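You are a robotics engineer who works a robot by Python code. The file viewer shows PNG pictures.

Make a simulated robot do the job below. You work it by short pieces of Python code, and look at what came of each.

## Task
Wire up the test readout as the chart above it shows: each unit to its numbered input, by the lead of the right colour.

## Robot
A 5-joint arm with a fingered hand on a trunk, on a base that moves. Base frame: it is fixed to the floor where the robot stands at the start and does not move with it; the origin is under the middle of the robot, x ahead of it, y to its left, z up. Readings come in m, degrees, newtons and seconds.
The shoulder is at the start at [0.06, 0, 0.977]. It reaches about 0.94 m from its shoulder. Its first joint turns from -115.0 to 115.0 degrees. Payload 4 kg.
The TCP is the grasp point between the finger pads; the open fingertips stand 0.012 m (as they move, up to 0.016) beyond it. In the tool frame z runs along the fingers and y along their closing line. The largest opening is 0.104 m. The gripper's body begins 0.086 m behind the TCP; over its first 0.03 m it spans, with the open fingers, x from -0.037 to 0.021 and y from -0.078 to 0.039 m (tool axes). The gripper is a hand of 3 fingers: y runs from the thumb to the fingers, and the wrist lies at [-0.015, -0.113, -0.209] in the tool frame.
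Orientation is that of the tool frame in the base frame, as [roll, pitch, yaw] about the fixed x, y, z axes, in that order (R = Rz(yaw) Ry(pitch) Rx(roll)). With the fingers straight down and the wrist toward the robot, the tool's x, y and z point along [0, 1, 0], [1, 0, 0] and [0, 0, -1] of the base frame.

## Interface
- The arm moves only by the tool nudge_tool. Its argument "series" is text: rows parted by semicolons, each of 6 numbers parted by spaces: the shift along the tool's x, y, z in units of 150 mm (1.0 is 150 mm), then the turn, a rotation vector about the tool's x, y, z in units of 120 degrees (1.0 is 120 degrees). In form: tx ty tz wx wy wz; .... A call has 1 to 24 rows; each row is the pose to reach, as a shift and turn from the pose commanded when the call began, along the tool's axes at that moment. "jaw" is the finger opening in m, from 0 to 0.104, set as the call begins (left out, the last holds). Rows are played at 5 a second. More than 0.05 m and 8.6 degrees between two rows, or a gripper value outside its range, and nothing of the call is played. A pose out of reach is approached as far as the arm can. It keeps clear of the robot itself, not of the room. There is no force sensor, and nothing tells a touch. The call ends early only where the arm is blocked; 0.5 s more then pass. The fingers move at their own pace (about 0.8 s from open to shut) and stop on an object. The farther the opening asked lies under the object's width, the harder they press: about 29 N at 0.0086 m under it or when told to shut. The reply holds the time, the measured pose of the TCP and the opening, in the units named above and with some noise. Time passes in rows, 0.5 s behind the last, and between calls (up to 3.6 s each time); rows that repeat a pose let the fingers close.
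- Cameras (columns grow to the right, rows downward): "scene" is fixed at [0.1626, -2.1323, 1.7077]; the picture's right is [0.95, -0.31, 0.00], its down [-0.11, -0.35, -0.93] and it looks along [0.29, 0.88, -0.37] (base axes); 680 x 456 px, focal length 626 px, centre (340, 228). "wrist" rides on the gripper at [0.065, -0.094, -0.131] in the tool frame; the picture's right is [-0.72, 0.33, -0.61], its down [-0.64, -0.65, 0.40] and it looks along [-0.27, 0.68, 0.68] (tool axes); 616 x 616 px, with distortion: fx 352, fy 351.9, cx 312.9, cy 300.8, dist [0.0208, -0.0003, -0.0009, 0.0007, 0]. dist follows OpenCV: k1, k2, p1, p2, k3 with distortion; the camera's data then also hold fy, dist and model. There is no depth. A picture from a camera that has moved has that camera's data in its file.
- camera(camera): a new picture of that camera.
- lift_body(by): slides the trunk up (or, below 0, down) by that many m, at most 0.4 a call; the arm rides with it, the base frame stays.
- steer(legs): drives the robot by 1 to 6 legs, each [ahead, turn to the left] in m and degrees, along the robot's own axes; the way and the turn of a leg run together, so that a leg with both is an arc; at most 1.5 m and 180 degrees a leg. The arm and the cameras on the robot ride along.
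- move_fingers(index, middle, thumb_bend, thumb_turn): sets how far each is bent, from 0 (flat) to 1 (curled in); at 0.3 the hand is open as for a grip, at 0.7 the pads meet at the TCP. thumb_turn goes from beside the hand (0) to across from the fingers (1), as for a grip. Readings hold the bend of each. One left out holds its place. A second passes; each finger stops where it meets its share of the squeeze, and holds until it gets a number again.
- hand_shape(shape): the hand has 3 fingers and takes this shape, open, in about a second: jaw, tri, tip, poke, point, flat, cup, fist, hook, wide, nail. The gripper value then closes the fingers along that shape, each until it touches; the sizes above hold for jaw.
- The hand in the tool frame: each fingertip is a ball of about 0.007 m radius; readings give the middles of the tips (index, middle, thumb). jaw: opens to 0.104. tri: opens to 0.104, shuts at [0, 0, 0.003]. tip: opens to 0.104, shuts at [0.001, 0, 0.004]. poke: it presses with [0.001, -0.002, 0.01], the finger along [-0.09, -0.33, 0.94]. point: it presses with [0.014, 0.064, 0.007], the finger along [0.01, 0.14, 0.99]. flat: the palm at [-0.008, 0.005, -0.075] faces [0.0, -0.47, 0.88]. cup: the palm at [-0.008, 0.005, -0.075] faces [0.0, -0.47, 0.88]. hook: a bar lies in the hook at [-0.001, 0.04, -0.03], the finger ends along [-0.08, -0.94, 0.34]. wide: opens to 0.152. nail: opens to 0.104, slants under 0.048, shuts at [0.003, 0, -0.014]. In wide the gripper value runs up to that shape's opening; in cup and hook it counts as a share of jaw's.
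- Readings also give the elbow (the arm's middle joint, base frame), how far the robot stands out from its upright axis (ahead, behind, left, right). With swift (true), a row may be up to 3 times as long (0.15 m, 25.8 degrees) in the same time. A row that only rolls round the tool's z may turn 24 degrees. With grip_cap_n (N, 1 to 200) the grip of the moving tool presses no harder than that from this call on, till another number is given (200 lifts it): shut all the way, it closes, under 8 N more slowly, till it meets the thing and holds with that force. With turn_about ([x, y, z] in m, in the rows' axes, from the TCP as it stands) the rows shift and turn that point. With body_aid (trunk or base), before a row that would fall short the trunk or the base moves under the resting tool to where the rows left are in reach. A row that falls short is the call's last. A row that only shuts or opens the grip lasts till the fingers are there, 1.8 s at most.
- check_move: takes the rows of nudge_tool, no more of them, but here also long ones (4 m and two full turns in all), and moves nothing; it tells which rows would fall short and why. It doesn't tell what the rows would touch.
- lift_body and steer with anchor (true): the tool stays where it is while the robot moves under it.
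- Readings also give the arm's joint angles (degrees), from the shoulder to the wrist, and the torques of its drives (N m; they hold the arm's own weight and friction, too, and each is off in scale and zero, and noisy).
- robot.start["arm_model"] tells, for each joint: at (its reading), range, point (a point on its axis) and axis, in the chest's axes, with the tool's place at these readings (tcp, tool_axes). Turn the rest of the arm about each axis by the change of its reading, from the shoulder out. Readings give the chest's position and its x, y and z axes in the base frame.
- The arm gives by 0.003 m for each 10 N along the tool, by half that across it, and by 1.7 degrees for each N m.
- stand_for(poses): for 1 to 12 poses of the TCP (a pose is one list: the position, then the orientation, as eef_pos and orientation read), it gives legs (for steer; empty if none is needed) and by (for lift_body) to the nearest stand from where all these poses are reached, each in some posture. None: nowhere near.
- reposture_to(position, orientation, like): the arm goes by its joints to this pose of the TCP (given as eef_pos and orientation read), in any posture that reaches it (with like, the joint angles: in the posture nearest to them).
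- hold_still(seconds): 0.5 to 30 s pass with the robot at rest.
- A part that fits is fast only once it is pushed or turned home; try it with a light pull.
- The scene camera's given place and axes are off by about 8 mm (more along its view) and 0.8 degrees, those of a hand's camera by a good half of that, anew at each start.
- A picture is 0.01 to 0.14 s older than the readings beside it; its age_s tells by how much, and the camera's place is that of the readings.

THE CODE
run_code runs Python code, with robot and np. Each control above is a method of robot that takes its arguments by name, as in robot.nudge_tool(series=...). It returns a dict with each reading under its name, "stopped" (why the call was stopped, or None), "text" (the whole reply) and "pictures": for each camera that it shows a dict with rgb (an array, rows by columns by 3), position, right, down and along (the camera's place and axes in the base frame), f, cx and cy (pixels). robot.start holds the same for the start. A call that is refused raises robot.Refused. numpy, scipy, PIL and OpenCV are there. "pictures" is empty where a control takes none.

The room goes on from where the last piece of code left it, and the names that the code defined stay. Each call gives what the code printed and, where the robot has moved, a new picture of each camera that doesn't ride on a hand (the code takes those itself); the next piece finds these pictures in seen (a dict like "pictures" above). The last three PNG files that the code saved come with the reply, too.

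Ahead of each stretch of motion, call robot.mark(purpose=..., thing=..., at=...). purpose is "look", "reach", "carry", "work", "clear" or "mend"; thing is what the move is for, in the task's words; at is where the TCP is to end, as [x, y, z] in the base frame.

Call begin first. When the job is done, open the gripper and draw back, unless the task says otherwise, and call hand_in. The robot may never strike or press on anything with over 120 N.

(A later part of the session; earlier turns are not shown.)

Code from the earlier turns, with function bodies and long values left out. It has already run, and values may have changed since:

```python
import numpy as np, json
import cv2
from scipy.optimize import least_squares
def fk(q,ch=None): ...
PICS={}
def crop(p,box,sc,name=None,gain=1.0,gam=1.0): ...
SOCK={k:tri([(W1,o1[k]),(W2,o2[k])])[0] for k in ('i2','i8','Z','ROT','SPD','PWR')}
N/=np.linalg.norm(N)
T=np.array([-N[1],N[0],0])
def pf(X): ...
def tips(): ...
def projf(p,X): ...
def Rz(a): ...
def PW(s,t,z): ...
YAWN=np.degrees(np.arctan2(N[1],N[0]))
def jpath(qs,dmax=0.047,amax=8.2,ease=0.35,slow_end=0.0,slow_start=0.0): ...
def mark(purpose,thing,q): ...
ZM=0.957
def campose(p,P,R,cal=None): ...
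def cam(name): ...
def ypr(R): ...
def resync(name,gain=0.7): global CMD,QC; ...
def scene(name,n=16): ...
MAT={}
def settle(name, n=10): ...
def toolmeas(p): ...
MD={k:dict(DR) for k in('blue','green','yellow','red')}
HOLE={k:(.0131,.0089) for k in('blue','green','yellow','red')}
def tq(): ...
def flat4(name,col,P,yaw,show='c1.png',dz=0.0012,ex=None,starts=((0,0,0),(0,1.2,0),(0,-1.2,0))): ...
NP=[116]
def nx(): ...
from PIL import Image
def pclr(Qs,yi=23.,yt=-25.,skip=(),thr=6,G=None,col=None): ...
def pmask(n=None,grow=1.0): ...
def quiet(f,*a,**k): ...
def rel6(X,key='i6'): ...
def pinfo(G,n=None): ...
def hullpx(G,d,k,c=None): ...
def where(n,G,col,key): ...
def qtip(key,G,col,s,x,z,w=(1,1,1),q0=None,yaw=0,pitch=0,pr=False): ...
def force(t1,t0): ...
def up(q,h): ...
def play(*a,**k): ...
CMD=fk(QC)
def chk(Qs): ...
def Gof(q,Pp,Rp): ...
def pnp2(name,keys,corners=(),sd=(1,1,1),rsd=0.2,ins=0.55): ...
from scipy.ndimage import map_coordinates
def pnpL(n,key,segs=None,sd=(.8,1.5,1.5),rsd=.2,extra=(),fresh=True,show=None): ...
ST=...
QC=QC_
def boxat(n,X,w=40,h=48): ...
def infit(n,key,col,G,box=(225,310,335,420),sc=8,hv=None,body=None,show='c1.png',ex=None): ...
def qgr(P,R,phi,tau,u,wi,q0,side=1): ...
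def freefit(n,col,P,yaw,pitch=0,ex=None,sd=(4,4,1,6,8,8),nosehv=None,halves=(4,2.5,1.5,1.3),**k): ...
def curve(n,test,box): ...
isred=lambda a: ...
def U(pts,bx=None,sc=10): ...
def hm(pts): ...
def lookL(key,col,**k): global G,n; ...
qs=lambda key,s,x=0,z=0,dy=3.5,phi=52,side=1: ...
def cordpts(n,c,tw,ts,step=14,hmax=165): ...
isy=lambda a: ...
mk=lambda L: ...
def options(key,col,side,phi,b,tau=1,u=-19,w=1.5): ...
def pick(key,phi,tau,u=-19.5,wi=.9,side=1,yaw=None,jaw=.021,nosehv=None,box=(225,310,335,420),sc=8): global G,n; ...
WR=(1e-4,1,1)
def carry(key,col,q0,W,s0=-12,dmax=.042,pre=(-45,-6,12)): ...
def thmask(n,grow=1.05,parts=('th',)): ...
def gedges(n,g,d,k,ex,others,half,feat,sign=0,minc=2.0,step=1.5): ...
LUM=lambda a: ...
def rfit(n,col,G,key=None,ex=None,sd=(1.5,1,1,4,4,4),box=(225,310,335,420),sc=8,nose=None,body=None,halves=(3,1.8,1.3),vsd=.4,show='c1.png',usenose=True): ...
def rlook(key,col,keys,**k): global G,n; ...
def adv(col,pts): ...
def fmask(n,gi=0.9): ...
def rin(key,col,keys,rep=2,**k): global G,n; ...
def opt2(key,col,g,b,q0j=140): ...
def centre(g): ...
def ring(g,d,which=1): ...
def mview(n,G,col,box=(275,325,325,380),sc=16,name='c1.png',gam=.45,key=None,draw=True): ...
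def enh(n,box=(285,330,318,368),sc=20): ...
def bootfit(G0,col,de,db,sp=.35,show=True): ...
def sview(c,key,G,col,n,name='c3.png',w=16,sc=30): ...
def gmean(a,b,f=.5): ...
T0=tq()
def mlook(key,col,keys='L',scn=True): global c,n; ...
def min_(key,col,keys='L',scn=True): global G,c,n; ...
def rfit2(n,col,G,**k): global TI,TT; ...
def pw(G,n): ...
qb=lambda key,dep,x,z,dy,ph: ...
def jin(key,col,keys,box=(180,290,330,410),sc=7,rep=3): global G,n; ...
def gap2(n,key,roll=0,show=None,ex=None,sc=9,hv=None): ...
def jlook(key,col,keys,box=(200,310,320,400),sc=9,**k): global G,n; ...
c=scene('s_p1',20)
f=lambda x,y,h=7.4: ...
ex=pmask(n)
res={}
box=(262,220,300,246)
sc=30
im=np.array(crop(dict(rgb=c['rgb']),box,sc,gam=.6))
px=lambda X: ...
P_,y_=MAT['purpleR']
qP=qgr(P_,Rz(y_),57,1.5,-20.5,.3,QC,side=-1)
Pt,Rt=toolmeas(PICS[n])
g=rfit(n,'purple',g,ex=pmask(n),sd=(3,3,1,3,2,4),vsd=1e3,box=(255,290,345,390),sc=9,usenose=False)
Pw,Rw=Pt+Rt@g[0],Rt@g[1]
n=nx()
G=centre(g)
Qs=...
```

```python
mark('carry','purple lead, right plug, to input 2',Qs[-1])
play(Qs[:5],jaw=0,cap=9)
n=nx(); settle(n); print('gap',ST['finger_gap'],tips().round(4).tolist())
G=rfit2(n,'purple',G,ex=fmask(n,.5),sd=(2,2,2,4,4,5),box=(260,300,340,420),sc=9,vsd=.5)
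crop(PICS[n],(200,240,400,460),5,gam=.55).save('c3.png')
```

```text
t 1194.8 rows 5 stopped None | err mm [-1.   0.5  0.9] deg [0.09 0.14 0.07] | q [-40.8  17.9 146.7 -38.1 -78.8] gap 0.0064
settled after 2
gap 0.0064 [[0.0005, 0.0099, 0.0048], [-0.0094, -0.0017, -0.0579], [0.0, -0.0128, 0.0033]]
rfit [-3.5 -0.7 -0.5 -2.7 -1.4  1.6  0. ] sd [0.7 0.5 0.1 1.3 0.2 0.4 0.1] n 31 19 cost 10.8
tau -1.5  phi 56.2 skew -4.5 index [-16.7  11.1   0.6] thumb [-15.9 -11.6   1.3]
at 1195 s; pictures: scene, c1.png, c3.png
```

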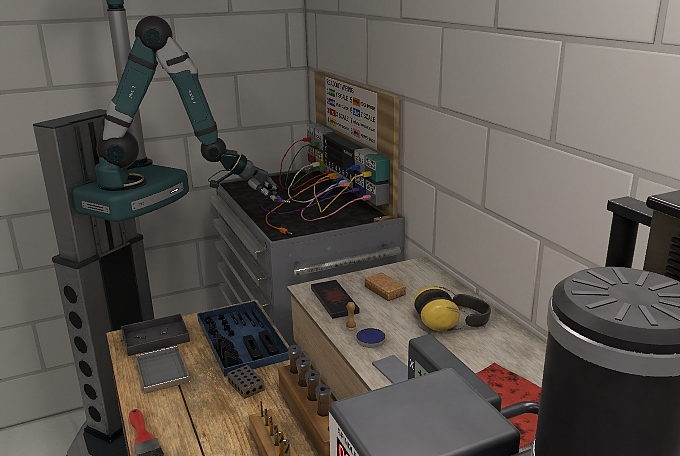

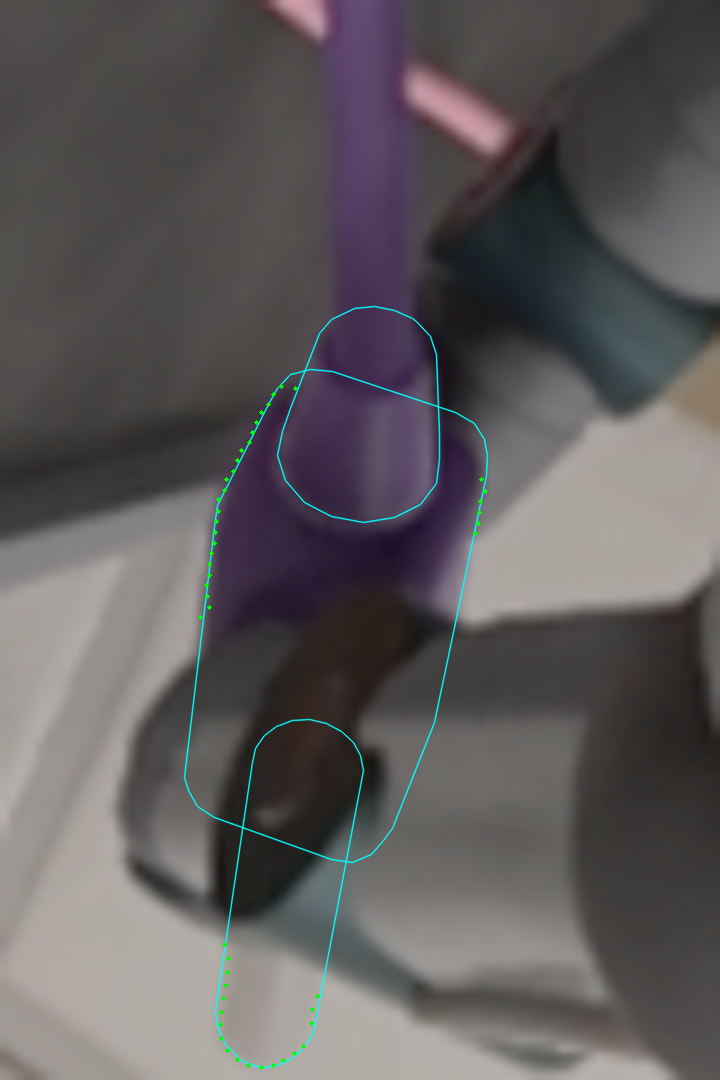

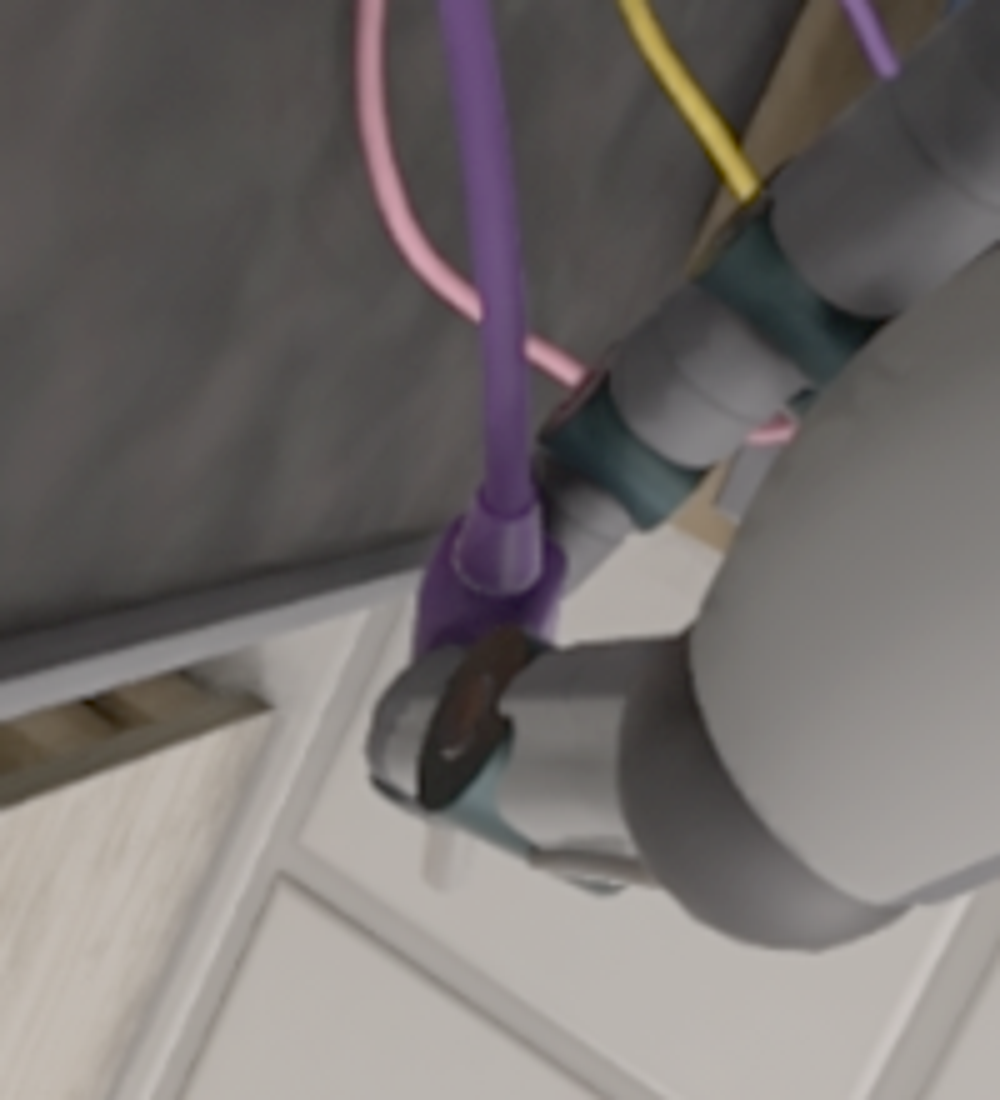

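```python
qS=qtip('i2',G,'purple',-10,0,0,w=WR,q0=Qs[-1],pr=True); q2=qtip('i2',G,'purple',-50,0,24,w=WR,q0=qS); dq=qS-Qs[-1]
q=qS
for s in (20,29.8):
    q=quiet(qtip,'i2',G,'purple',s,0,0,w=WR,q0=q); print(s,q.round(1),[c_[:3] for c_ in pclr([q],10.5,-12.5,skip=tuple(MAT),thr=4)])
Q2=jpath([QC,Qs[7],Qs[11]+dq*.3,Qs[14]+dq*.7,q2,qS],dmax=.042,slow_end=.01); print(len(Q2),pclr(Q2,12,-12,thr=3,G=G,col='purple',skip=tuple(MAT))); t_=chk(Q2); print(t_[:60])
if t_.startswith('every'):
    play(Q2,jaw=0,cap=10); n=nx(); settle(n)
    Image.fromarray(np.array(crop(PICS[n],(180,270,400,490),5,gam=.6))).save('c2.png'); print(projf(cam(n),np.array([SOCK[k] for k in ('i1','i2','i3','EDG')])))
    c=scene('s_now',12); sview(c,'i2',G,'purple',n,w=22,sc=30)
```

```text
[ -72.9   50.    86.3    3.2 -111.1] [-41.7   0.   -0. ]
20 [ -72.2   54.1   78.     7.7 -112.1] [(0.7, 'idx2', '~green i1'), (1.5, 'idx3', '~green i1')]
29.8 [ -72.    55.5   75.     9.3 -112.4] [(-1.4, 'idx3', '~green i1'), (-1.2, 'idx2', '~green i1'), (0.3, 'idx2', 'in i1'), (1.2, 'idx1', 'in i1'), (3.3, 'mid3', '~green i1')]
15 []
every row is in reach
fingertips at the last pose, as now be
t 1198.3 rows 15 stopped None | err mm [ 2.3 -0.1 -3.5] deg [ 0.06  0.22 -0.27] | q [ -72.9   50.5   85.5    3.7 -110.8] gap 0.0063
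settled after 2
[[335.2244 405.3096]
 [291.9388 426.1823]
 [242.2521 450.2409]
 [489.2306 331.6826]]
at 1198 s; pictures: scene, c2.png, c3.png
```

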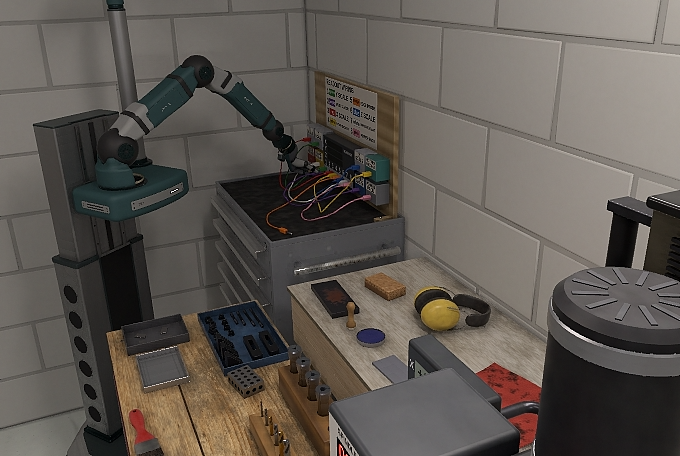

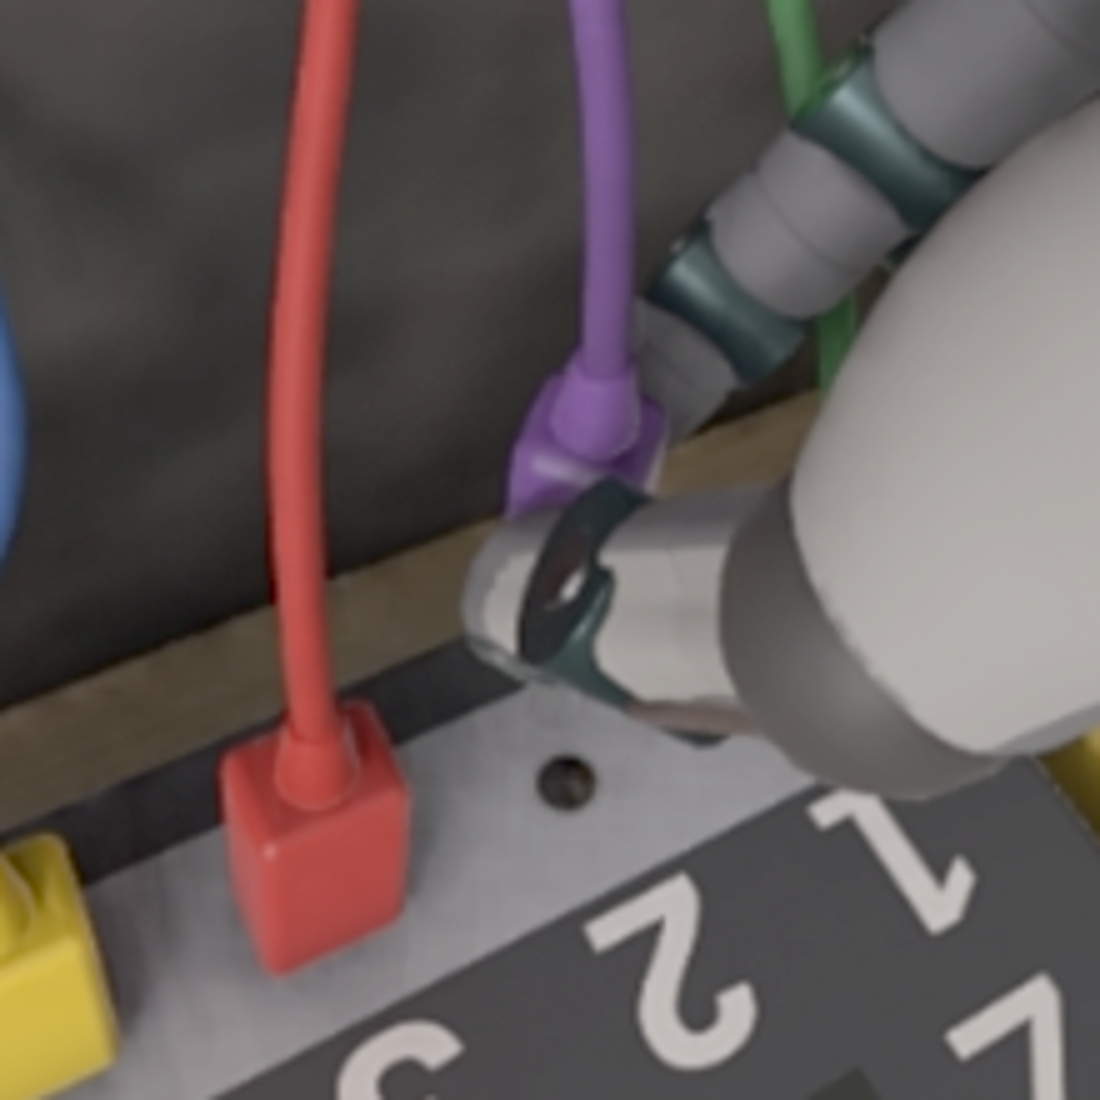

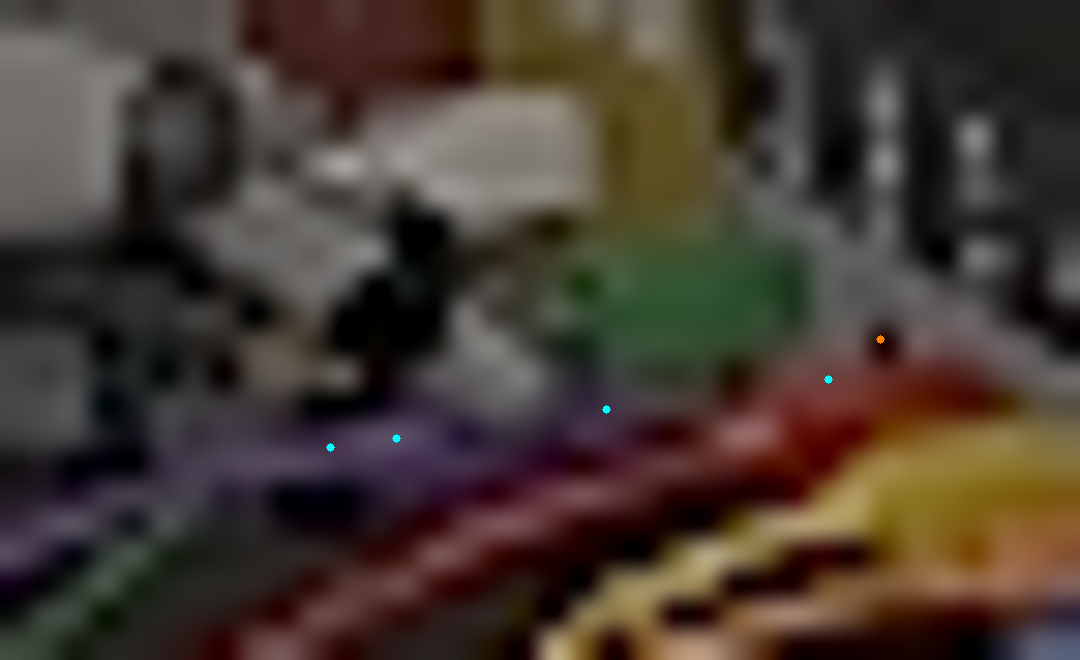

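```python
n=nx(); settle(n,30); pnp2(n,('i2',),sd=(1.5,1.5,1.5),rsd=.25); Gair=G; where(n,G,'purple','i2'); print(force(tq(),T0),tips().round(4).tolist())
def enh(n,G,col,key,box=(274,395,310,437),sc=24,name='c2.png',lo=None,hi=None):
    a=PICS[n]['rgb'][box[1]:box[3],box[0]:box[2]].astype(np.float32); a=cv2.resize(a,None,fx=sc,fy=sc,interpolation=cv2.INTER_CUBIC); m=np.median(a)
    lo=m*.72 if lo is None else lo; hi=m*1.22 if hi is None else hi
    im=(np.clip((a-lo)/(hi-lo),0,1)*255).astype(np.uint8); im0=im.copy(); px=lambda U_:np.round((U_-box[:2]+.5)*sc).astype(np.int32)
    cv2.polylines(im,[px(hullpx(G,MD[col],1))],True,(0,255,255),1,cv2.LINE_AA); t_=np.arange(24)*np.pi/12
    cv2.polylines(im,[px(projf(cam(n),SOCK[key]+HOLE[col][0]/2*(np.cos(t_)[:,None]*T+np.sin(t_)[:,None]*np.array([0,0,1.]))))],True,(255,128,0),1,cv2.LINE_AA)
    Image.fromarray(np.hstack([im0,im])).save(name)
G=rfit2(n,'purple',G,ex=fmask(n,.5),sd=(1.5,1.5,1.5,3,2,2),box=(260,320,330,440),sc=9,vsd=.5,key='i2',usenose=False); where(n,G,'purple','i2')
enh(n,G,'purple','i2',sc=20)
```

```text
settled after 4
pnp [ 0.12 -0.47 -0.09  0.    0.   -0.01] res px [-0.  0.]
tip (s,right,up) [-7.28  1.17 -4.18] ypr [ -0.3   0.2 -41.6]
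[ 1.1 -0.3 -0.7] [[0.0011, 0.0097, 0.0042], [-0.0094, -0.0017, -0.0579], [-0.0006, -0.0139, 0.0029]]
rfit [ 0.9 -1.2 -0.1 -0.1  1.1 -0.   0.1] sd [0.6 0.4 0.1 1.4 1.  1.9 0.1] n 35 0 cost 4.1
tau -1.5  phi 57.3 skew -4.5 index [-18.4  12.1   0.6] thumb [-16.8 -11.5   2.1]
tip (s,right,up) [-6.39  2.75 -4.14] ypr [ -1.1   1.1 -41.7]
at 1198 s; pictures: c1.png, c2.png
```

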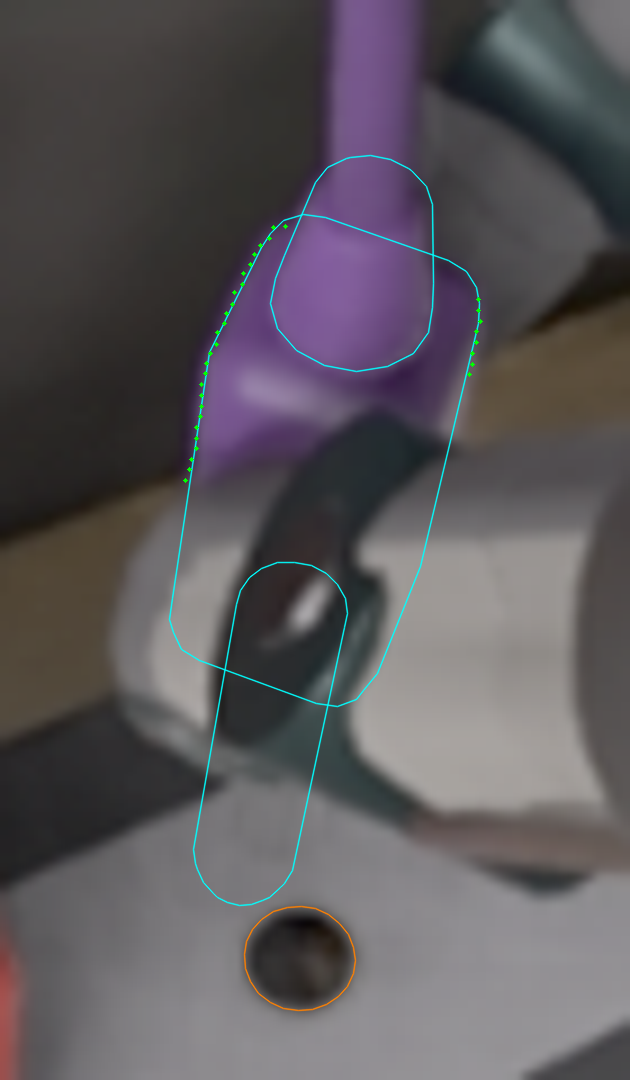

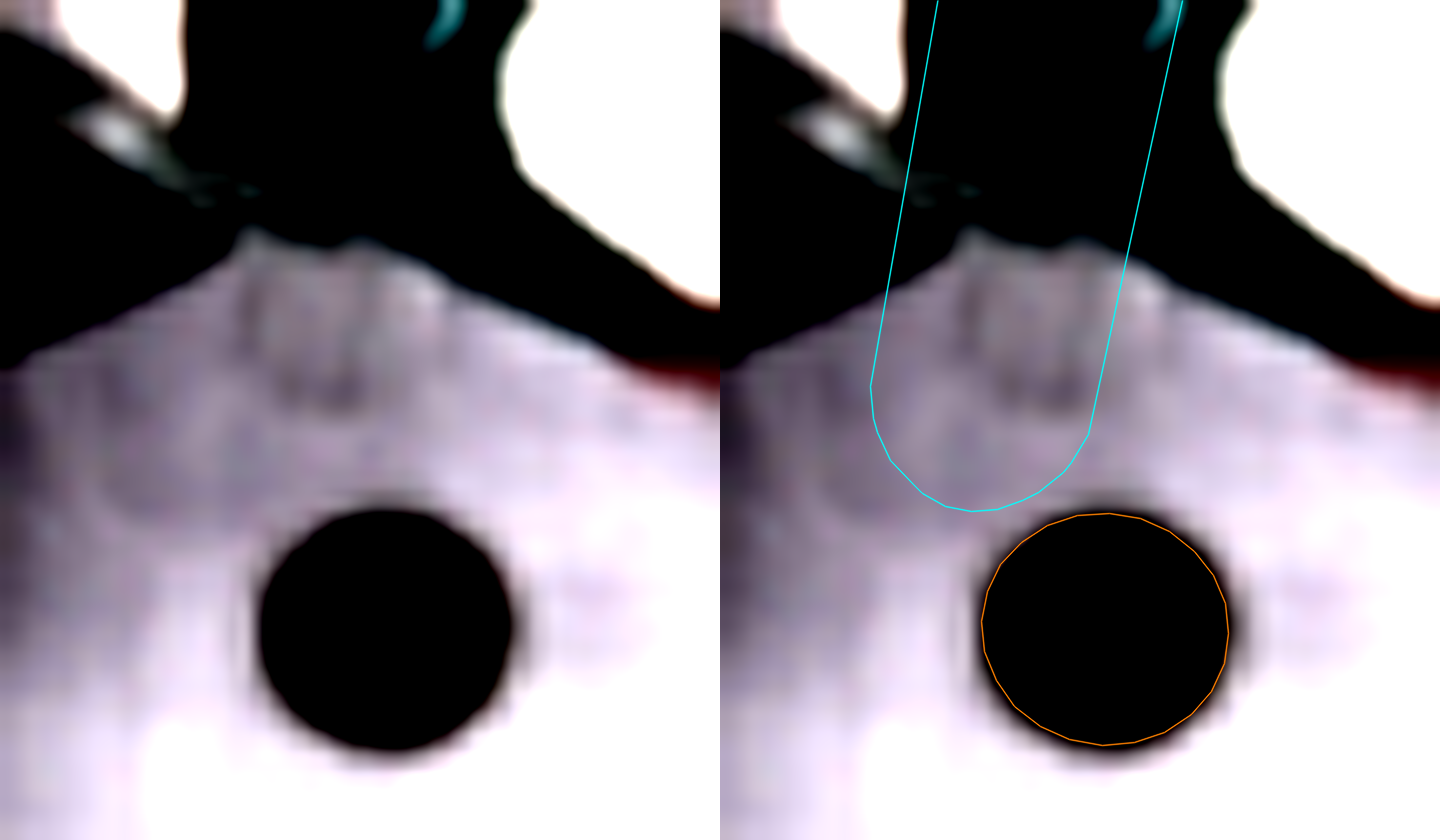

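```python
nose=np.array([(243,275),(243,330),(270,385),(322,420),(385,415),(445,330)])/20+[274,395]-.5
G=rfit2(n,'purple',G,ex=fmask(n,.5),sd=(1.5,1.5,1.5,3,4,3),box=(260,320,330,440),sc=9,vsd=.5,key='i2',usenose=False,nose=nose); e=where(n,G,'purple','i2')
resync(n,1); q=qtip('i2',G,'purple',-4,0,0,w=WR,pr=True); print(rel6(fk(q)[0],'i2').round(1),rel6(CMD[0],'i2').round(1))
mark('work','purple plug into input 2',qtip('i2',G,'purple',29.8,0,0,w=WR))
play([q],jaw=0,cap=11)
n=nx(); settle(n,24); print(force(tq(),T0),tips().round(4).tolist()); where(n,G,'purple','i2'); enh(n,G,'purple','i2',box=(272,390,308,432),sc=20,lo=20,hi=150); mview(n,G,'purple',box=(260,320,330,440),sc=9,key='i2',name='c3.png',gam=.6)
```

```text
rfit [-0.  -0.   0.2  0.1 -1.4  4.3  0.2] sd [0.7 0.5 0.1 1.2 0.2 0.4 0.1] n 34 6 cost 6.7
tau -1.4  phi 56.0 skew -0.2 index [-17.5  12.1   0.3] thumb [-17.6 -11.6   1.9]
tip (s,right,up) [-6.52 -0.87 -5.46] ypr [  3.1   2.9 -41.4]
[ -72.8   50.5   87.1   -1.8 -106.5] [-37.5   0.   -0. ]
[-54.1  -3.9   1.2] [-56.7  -2.1  -2. ]
t 1199.1 rows 1 stopped None | err mm [-0.6  1.3  0.9] deg [-0.06  0.1   0.2 ] | q [ -73.    50.2   87.1   -1.4 -106.6] gap 0.0048
settled after 3
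[ 0.6 -0.2 -0.5] [[0.002, 0.0096, 0.005], [-0.0088, -0.0013, -0.0555], [-0.0006, -0.0139, 0.0029]]
tip (s,right,up) [-4.39 -1.9   0.71] ypr [  0.2   0.1 -37.6]
at 1199 s; pictures: scene, c1.png, c2.png, c3.png
```

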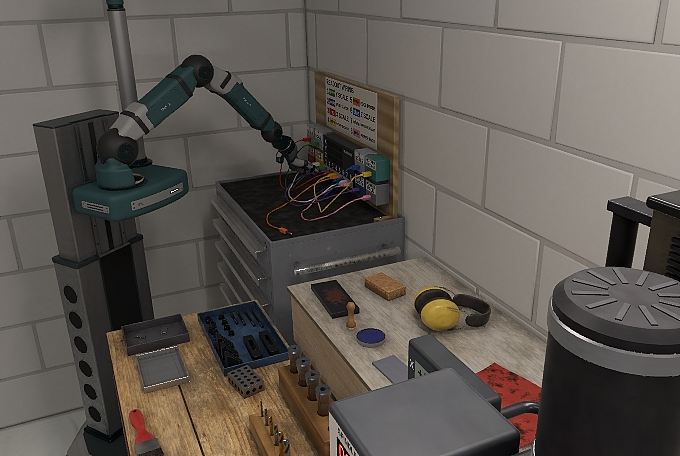

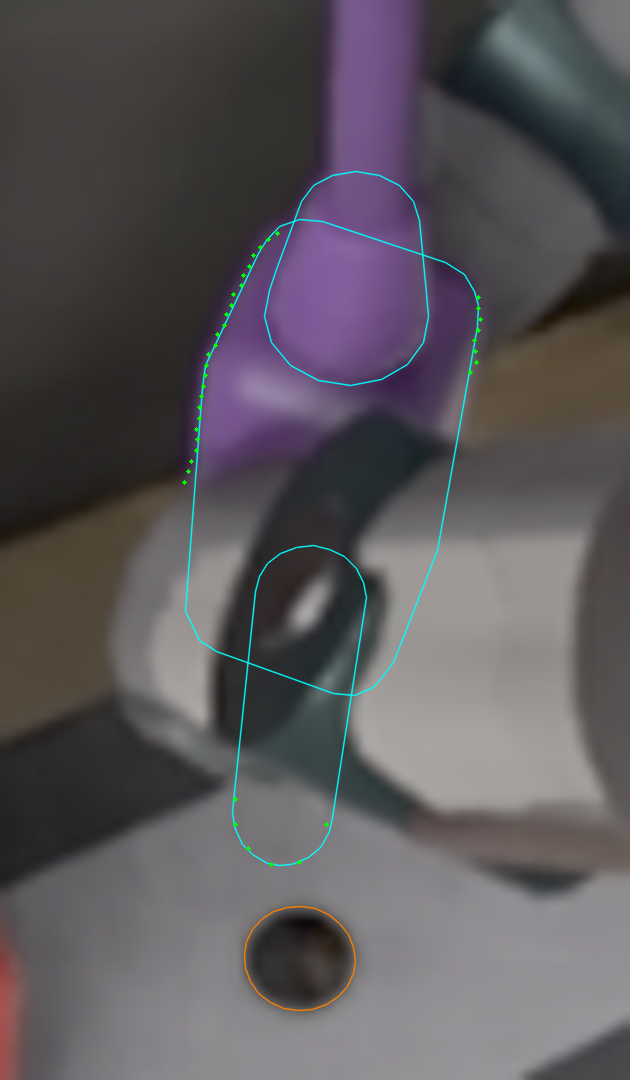

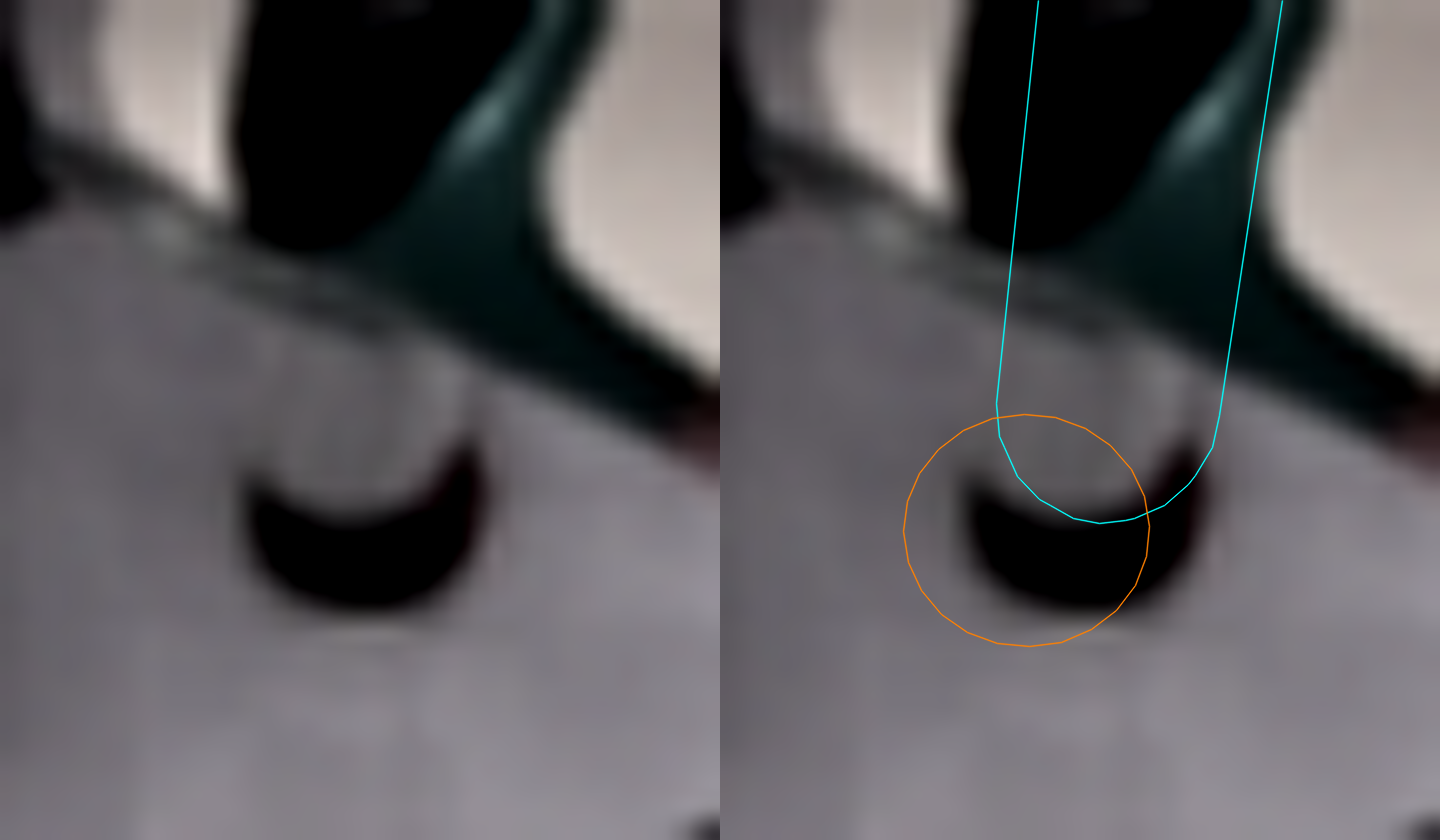

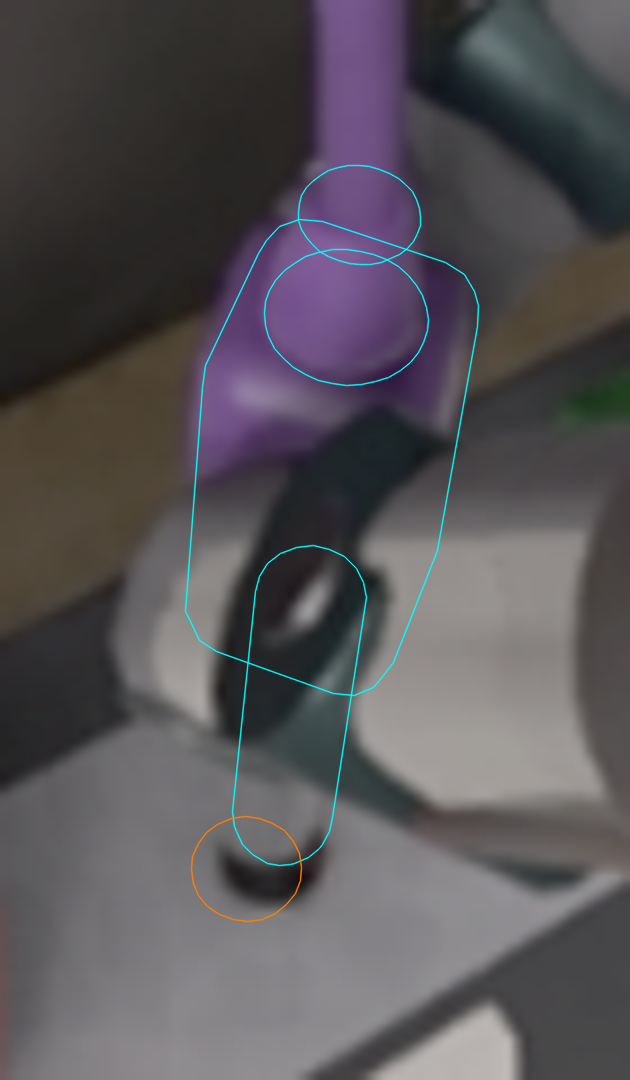

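```python
def reg(n,key,uv):
    p=PICS[n]; p.pop('tm',None); p.pop('tp',None); Pt,Rt=toolmeas(p); po=lambda x:(Pt+(x[0]*N+x[1]*T+[0,0,x[2]])/1000,Rt)
    r=least_squares(lambda x:np.r_[(projf(campose(p,*po(x)),SOCK[key])[0]-uv)/.2,x/1.2],np.zeros(3)); print('reg',r.x.round(2)); p['tm']=po(r.x); p['tp']=p['tm']
cp=lambda a,box,sc:np.array(a,float)/sc+box[:2]-.5
bx=(272,390,308,432); reg(n,'i2',cp((366,492),bx,20))
nose=cp([(262,480),(300,512),(355,526),(410,503),(445,468),(470,420)],bx,20)
G=rfit2(n,'purple',G,ex=fmask(n,.5),sd=(1.5,1.5,1.5,3,3,3),box=(260,320,330,440),sc=9,vsd=.5,key='i2',usenose=False,nose=nose); e=where(n,G,'purple','i2')
c=scene('s_now',12); sview(c,'i2',G,'purple',n,w=22,sc=30)
```

```text
reg [ 0.54 -1.93 -0.15]
rfit [-0.3 -0.1 -0.5 -3.2  0.5 -0.7  0.1] sd [0.7 0.4 0.1 1.3 0.2 0.4 0.1] n 36 6 cost 3.3
tau -4.6  phi 56.5 skew -0.8 index [-17.2  12.1   0.3] thumb [-17.1 -11.6   1.8]
tip (s,right,up) [-4.15  1.08  0.21] ypr [ -0.6   0.1 -40.8]
at 1199 s; pictures: c1.png, c3.png
```

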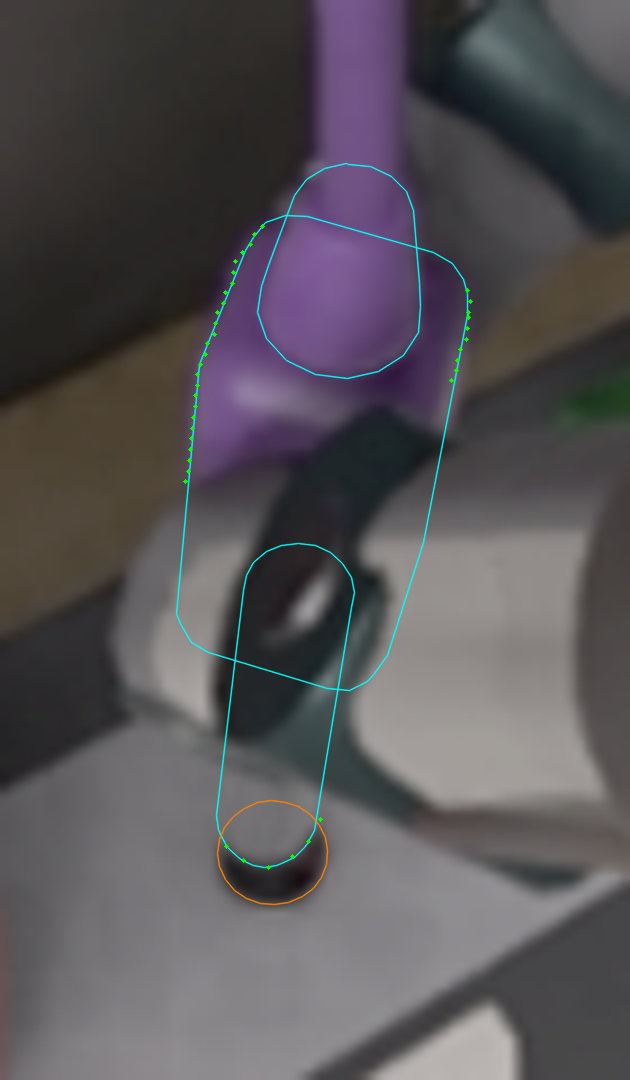

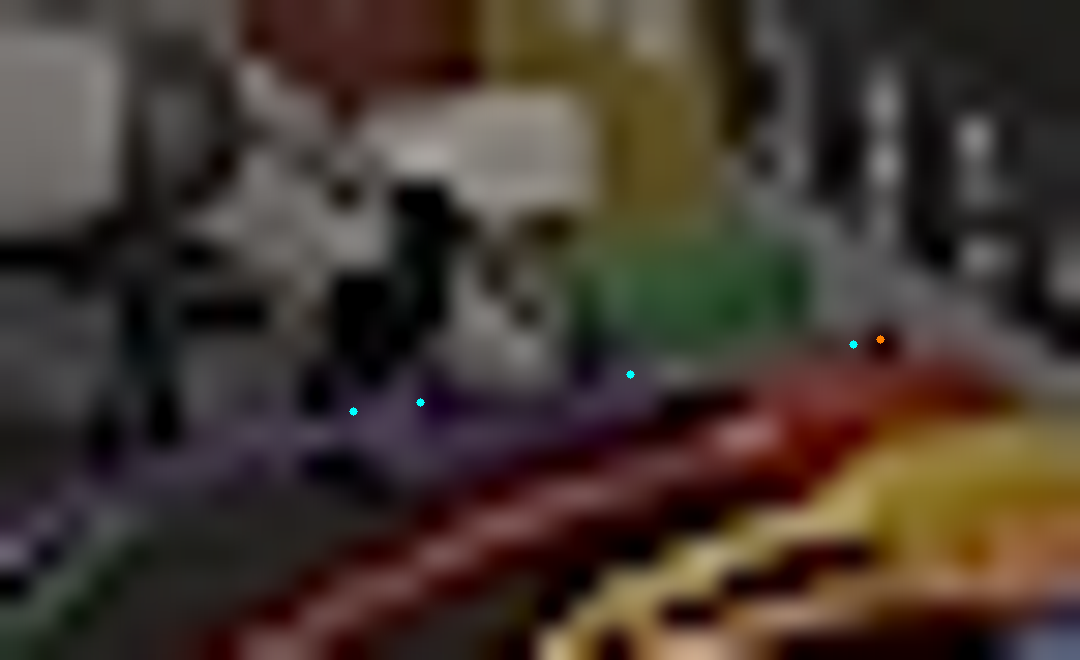

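```python
Tb=tq(); Tq0=force(Tb,T0)
play(adv('purple',[(1.2,-.9,.3),(5,-.9,.3),(10,-.9,.4)]),jaw=0,cap=11)
n=nx(); settle(n,16); print(force(tq(),T0)-Tq0,tips().round(4).tolist()); where(n,G,'purple','i2'); enh(n,G,'purple','i2',box=(272,384,308,426),sc=20,lo=20,hi=150); mview(n,G,'purple',box=(260,320,330,440),sc=9,key='i2',name='c3.png',gam=.6)
```

```text
t 1200.2 rows 3 stopped None | err mm [-0.5  0.   1.6] deg [-0.16  0.13  0.14] | q [ -72.8   51.5   84.4    0.1 -106.8] gap 0.0049
settled after 2
[ 0.5  0.5 -0.6] [[0.0017, 0.009, 0.0046], [-0.0088, -0.0013, -0.0555], [-0.0006, -0.0139, 0.0029]]
tip (s,right,up) [ 4.68 -0.72  1.27] ypr [ -0.7   0.1 -41. ]
at 1200 s; pictures: scene, c2.png, c3.png
```

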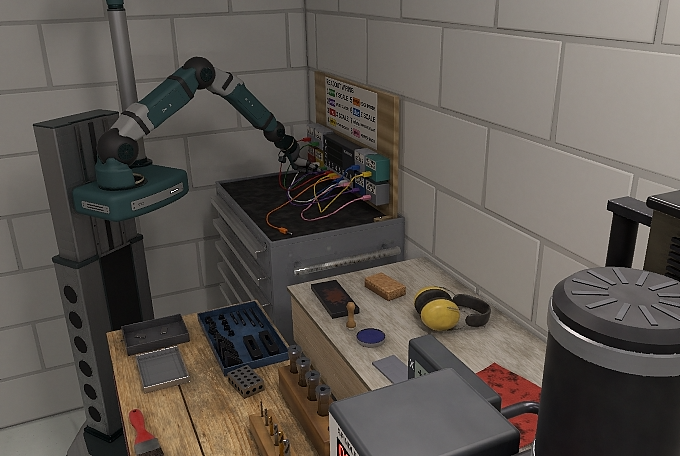

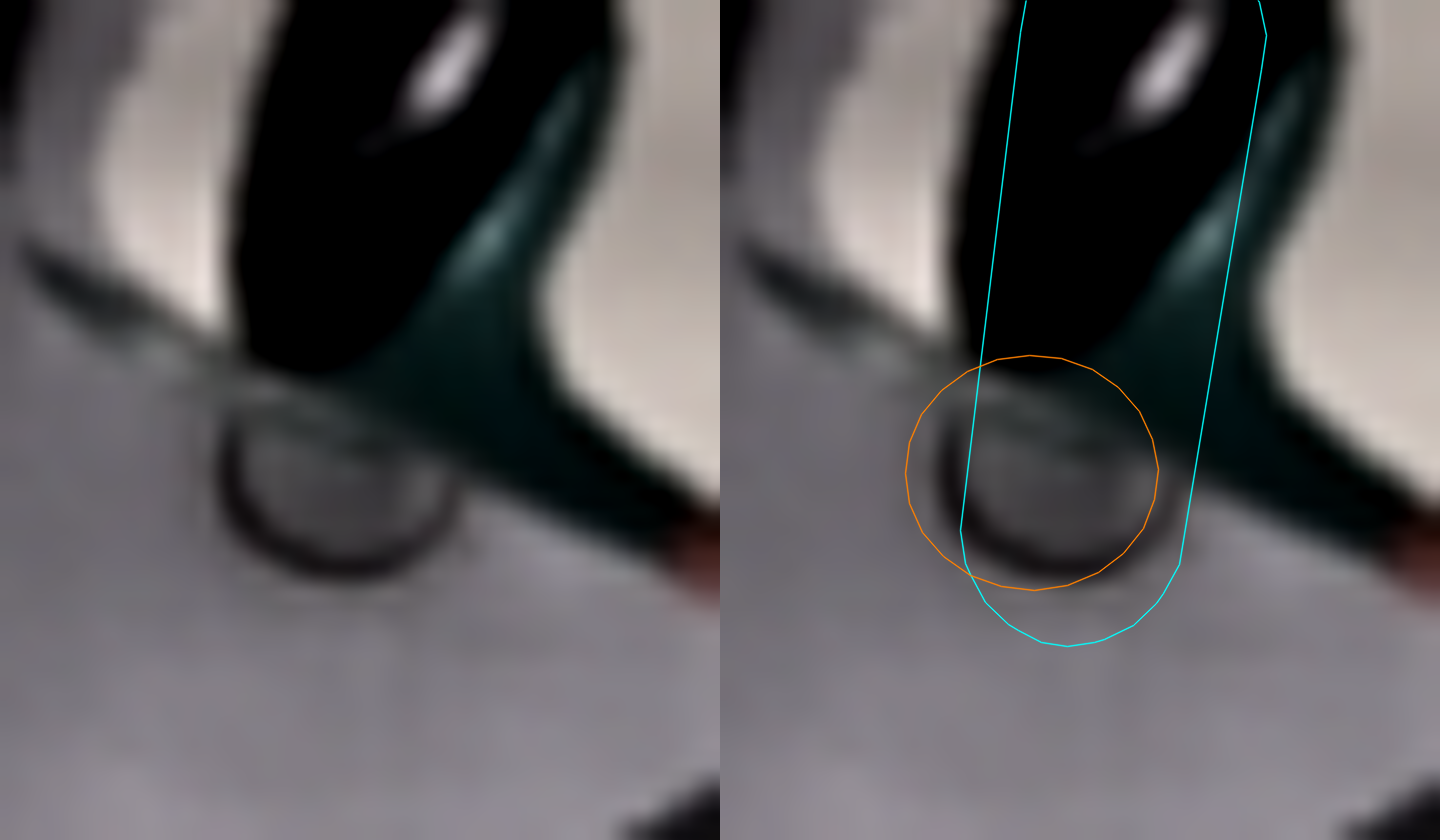

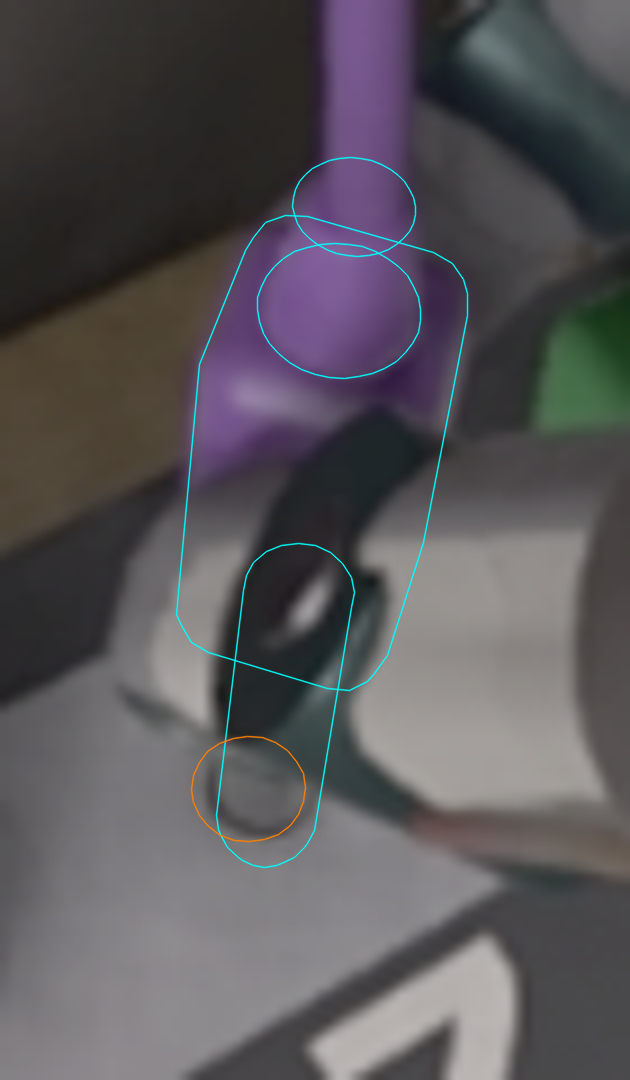

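```python
NREF='w%d'%(NP[0]-2); print(NREF,'tm' in PICS[NREF])
def regp(n,ref,X):
    "register picture n on the printed pattern at the points X, as seen in the registered picture ref"
    p=PICS[n]; p.pop('tm',None); p.pop('tp',None); Pt,Rt=toolmeas(p); po=lambda x:(Pt+(x[0]*N+x[1]*T+[0,0,x[2]])/1000,Rt); x=np.zeros(3); u0=projf(cam(ref),X)
    for sg in (2.5,1.0):
        A=cv2.GaussianBlur(PICS[ref]['rgb'].astype(np.float32).mean(2),(0,0),sg); B=cv2.GaussianBlur(p['rgb'].astype(np.float32).mean(2),(0,0),sg); a=map_coordinates(A,[u0[:,1],u0[:,0]],order=1); a=(a-a.mean())/a.std()
        def f(x):
            u=projf(campose(p,*po(x)),X); b=map_coordinates(B,[u[:,1],u[:,0]],order=1); return np.r_[((b-b.mean())/b.std()-a)/np.sqrt(len(a))*60,x/1.2]
        r=least_squares(f,x,diff_step=None,jac='3-point',x_scale=1.0,method='trf'); x=r.x
    print('regp',x.round(2),'res %.2f'%(np.linalg.norm(r.fun[:-3])/60)); p['tm']=po(x); p['tp']=p['tm']
XD=np.array([SOCK['i2']-T*a/1000+[0,0,b/1000] for a in np.arange(-12,12.1,.7) for b in np.arange(9,36,.7)])
def mst(key,col,X=None,box=(255,315,335,410)):
    global n,G,c
    n=nx(); settle(n); tp_=tips(); print('force',(force(tq(),T0)-Tq0).round(1),ST['finger_gap'],(tp_[[0,2]]*1000).round(1).tolist())
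    pnpL(n,key,sd=(1,1.5,1.5)) if X is None else regp(n,NREF,X)
    Pt,Rt=toolmeas(PICS[n]); print('pinch at',rel6(Pt+Rt@(tp_[0]+tp_[2])/2,key).round(1))
    G=rfit2(n,col,G,ex=fmask(n,.5),sd=(1.5,1.5,1.5,5,3,3),box=box,sc=9,vsd=.6,key=key,usenose=False,show=None); where(n,G,col,key)
    G=infit(n,key,col,G,ex=fmask(n,.5),box=box,sc=10)
regp(n,NREF,XD); where(n,G,'purple','i2')
play(hm([(4,0,.3),(10,0,.8),(17,0,1.1)]),jaw=0,cap=14)
mst('i2','purple',XD)
```

```text
w598 True
regp [ 1.14 -0.51 -0.69] res 0.21
tip (s,right,up) [ 5.82 -0.21  0.58] ypr [ -0.7   0.1 -41. ]
t 1201.3 rows 3 stopped None | err mm [-4.3  0.4  0.6] deg [-0.17  0.27  0.22] | q [ -72.4   53.3   80.4    2.5 -107.1] gap 0.003
force [-6.6  0.4  0.2] 0.003 [[3.2, 7.8, 4.7], [1.1, -14.0, 4.4]]
regp [-1.64 -1.58  0.04] res 0.34
pinch at [-30.6   0.5   1.8]
rfit [-0.8 -0.6 -0.8 -0.9 -0.  -0.5  0. ] sd [0.7 0.5 0.2 1.3 1.3 2.8 0.1] n 32 0 cost 2.5
tau -5.5  phi 56.4 skew -1.4 index [-17.4  10.9   0.3] thumb [-15.9 -10.9   0.1]
tip (s,right,up) [15.87  1.64  1.86] ypr [ -1.2  -0.2 -42.1]
depth,yaw,pitch,roll [ 16.    0.7   2.3 -41.3] sd [1.3 1.  1.2 1.2] off [-0.01  0.01] n 31 cost 2.2 TCP [-33.1  -4.5   3.5]
tau -4.7  phi 57.3 skew 1.6 index [-16.9  10.4   0.2] thumb [-16.7 -11.5   0.4]
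at 1201 s; pictures: scene, c1.png
```

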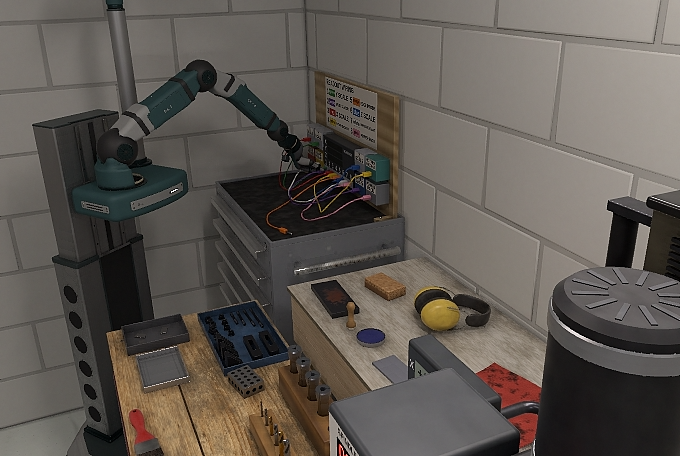

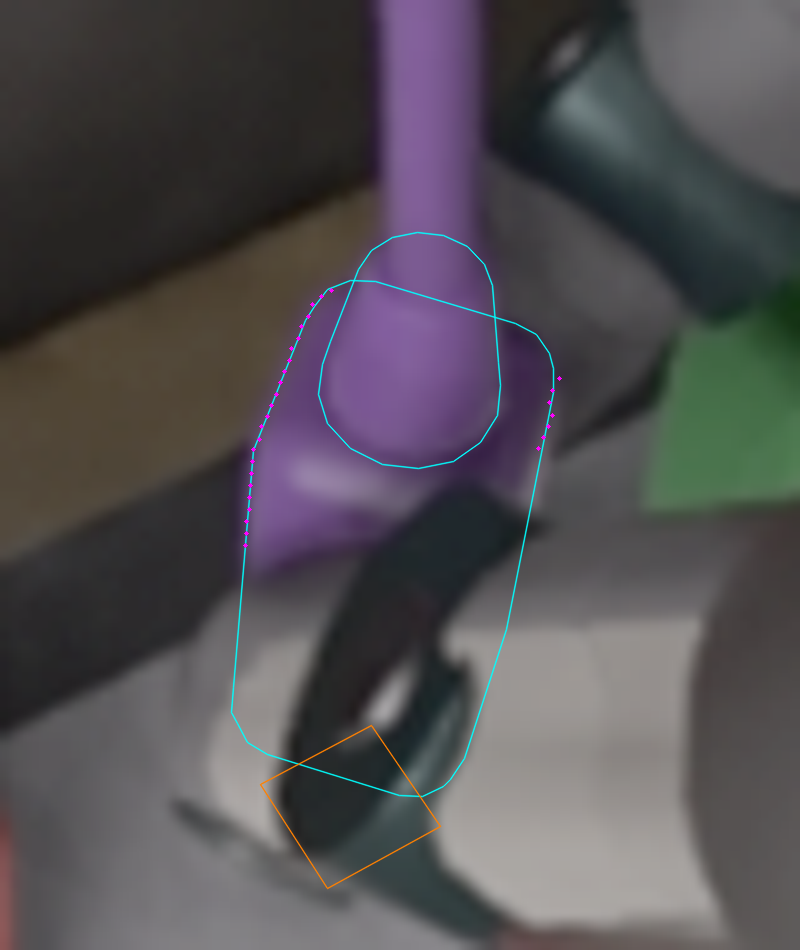

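```python
play(hm([(6,-.2,-.4),(13,-.3,-.6)]),jaw=0,cap=14)
mst('i2','purple',XD); c=scene('s_now',12); sview(c,'i2',G,'purple',n,w=22,sc=30)
```

```text
t 1202.1 rows 2 stopped None | err mm [-8.4  0.7  0.4] deg [-0.56  0.51  0.59] | q [ -72.3   54.9   77.3    4.3 -107.6] gap 0.0032
force [-13.4   3.   -4.8] 0.0032 [[0.9, 7.0, 4.7], [1.5, -14.6, 3.5]]
regp [-2.06 -1.93  0.02] res 0.67
pinch at [-22.1   0.4   2.2]
rfit [-0.7 -1.1  0.4  3.3 -0.6 -1.1  0. ] sd [0.9 0.5 0.2 1.4 1.7 2.7 0.2] n 27 0 cost 2.7
tau -1.4  phi 56.7 skew 0.6 index [-15.1  10.6   1. ] thumb [-16.7 -10.9   0.7]
tip (s,right,up) [23.61  0.44  0.32] ypr [  0.5   1.4 -38.5]
depth,yaw,pitch,roll [ 24.3   0.8   1.9 -37.3] sd [1.6 1.3 1.8 1.4] off [-0.01  0.  ] n 25 cost 1.3 TCP [-24.8  -4.6   2.6]
tau -0.3  phi 56.9 skew 1.2 index [-15.7   9.8   1.1] thumb [-17.5 -11.8   1.1]
at 1202 s; pictures: scene, c1.png, c3.png
```

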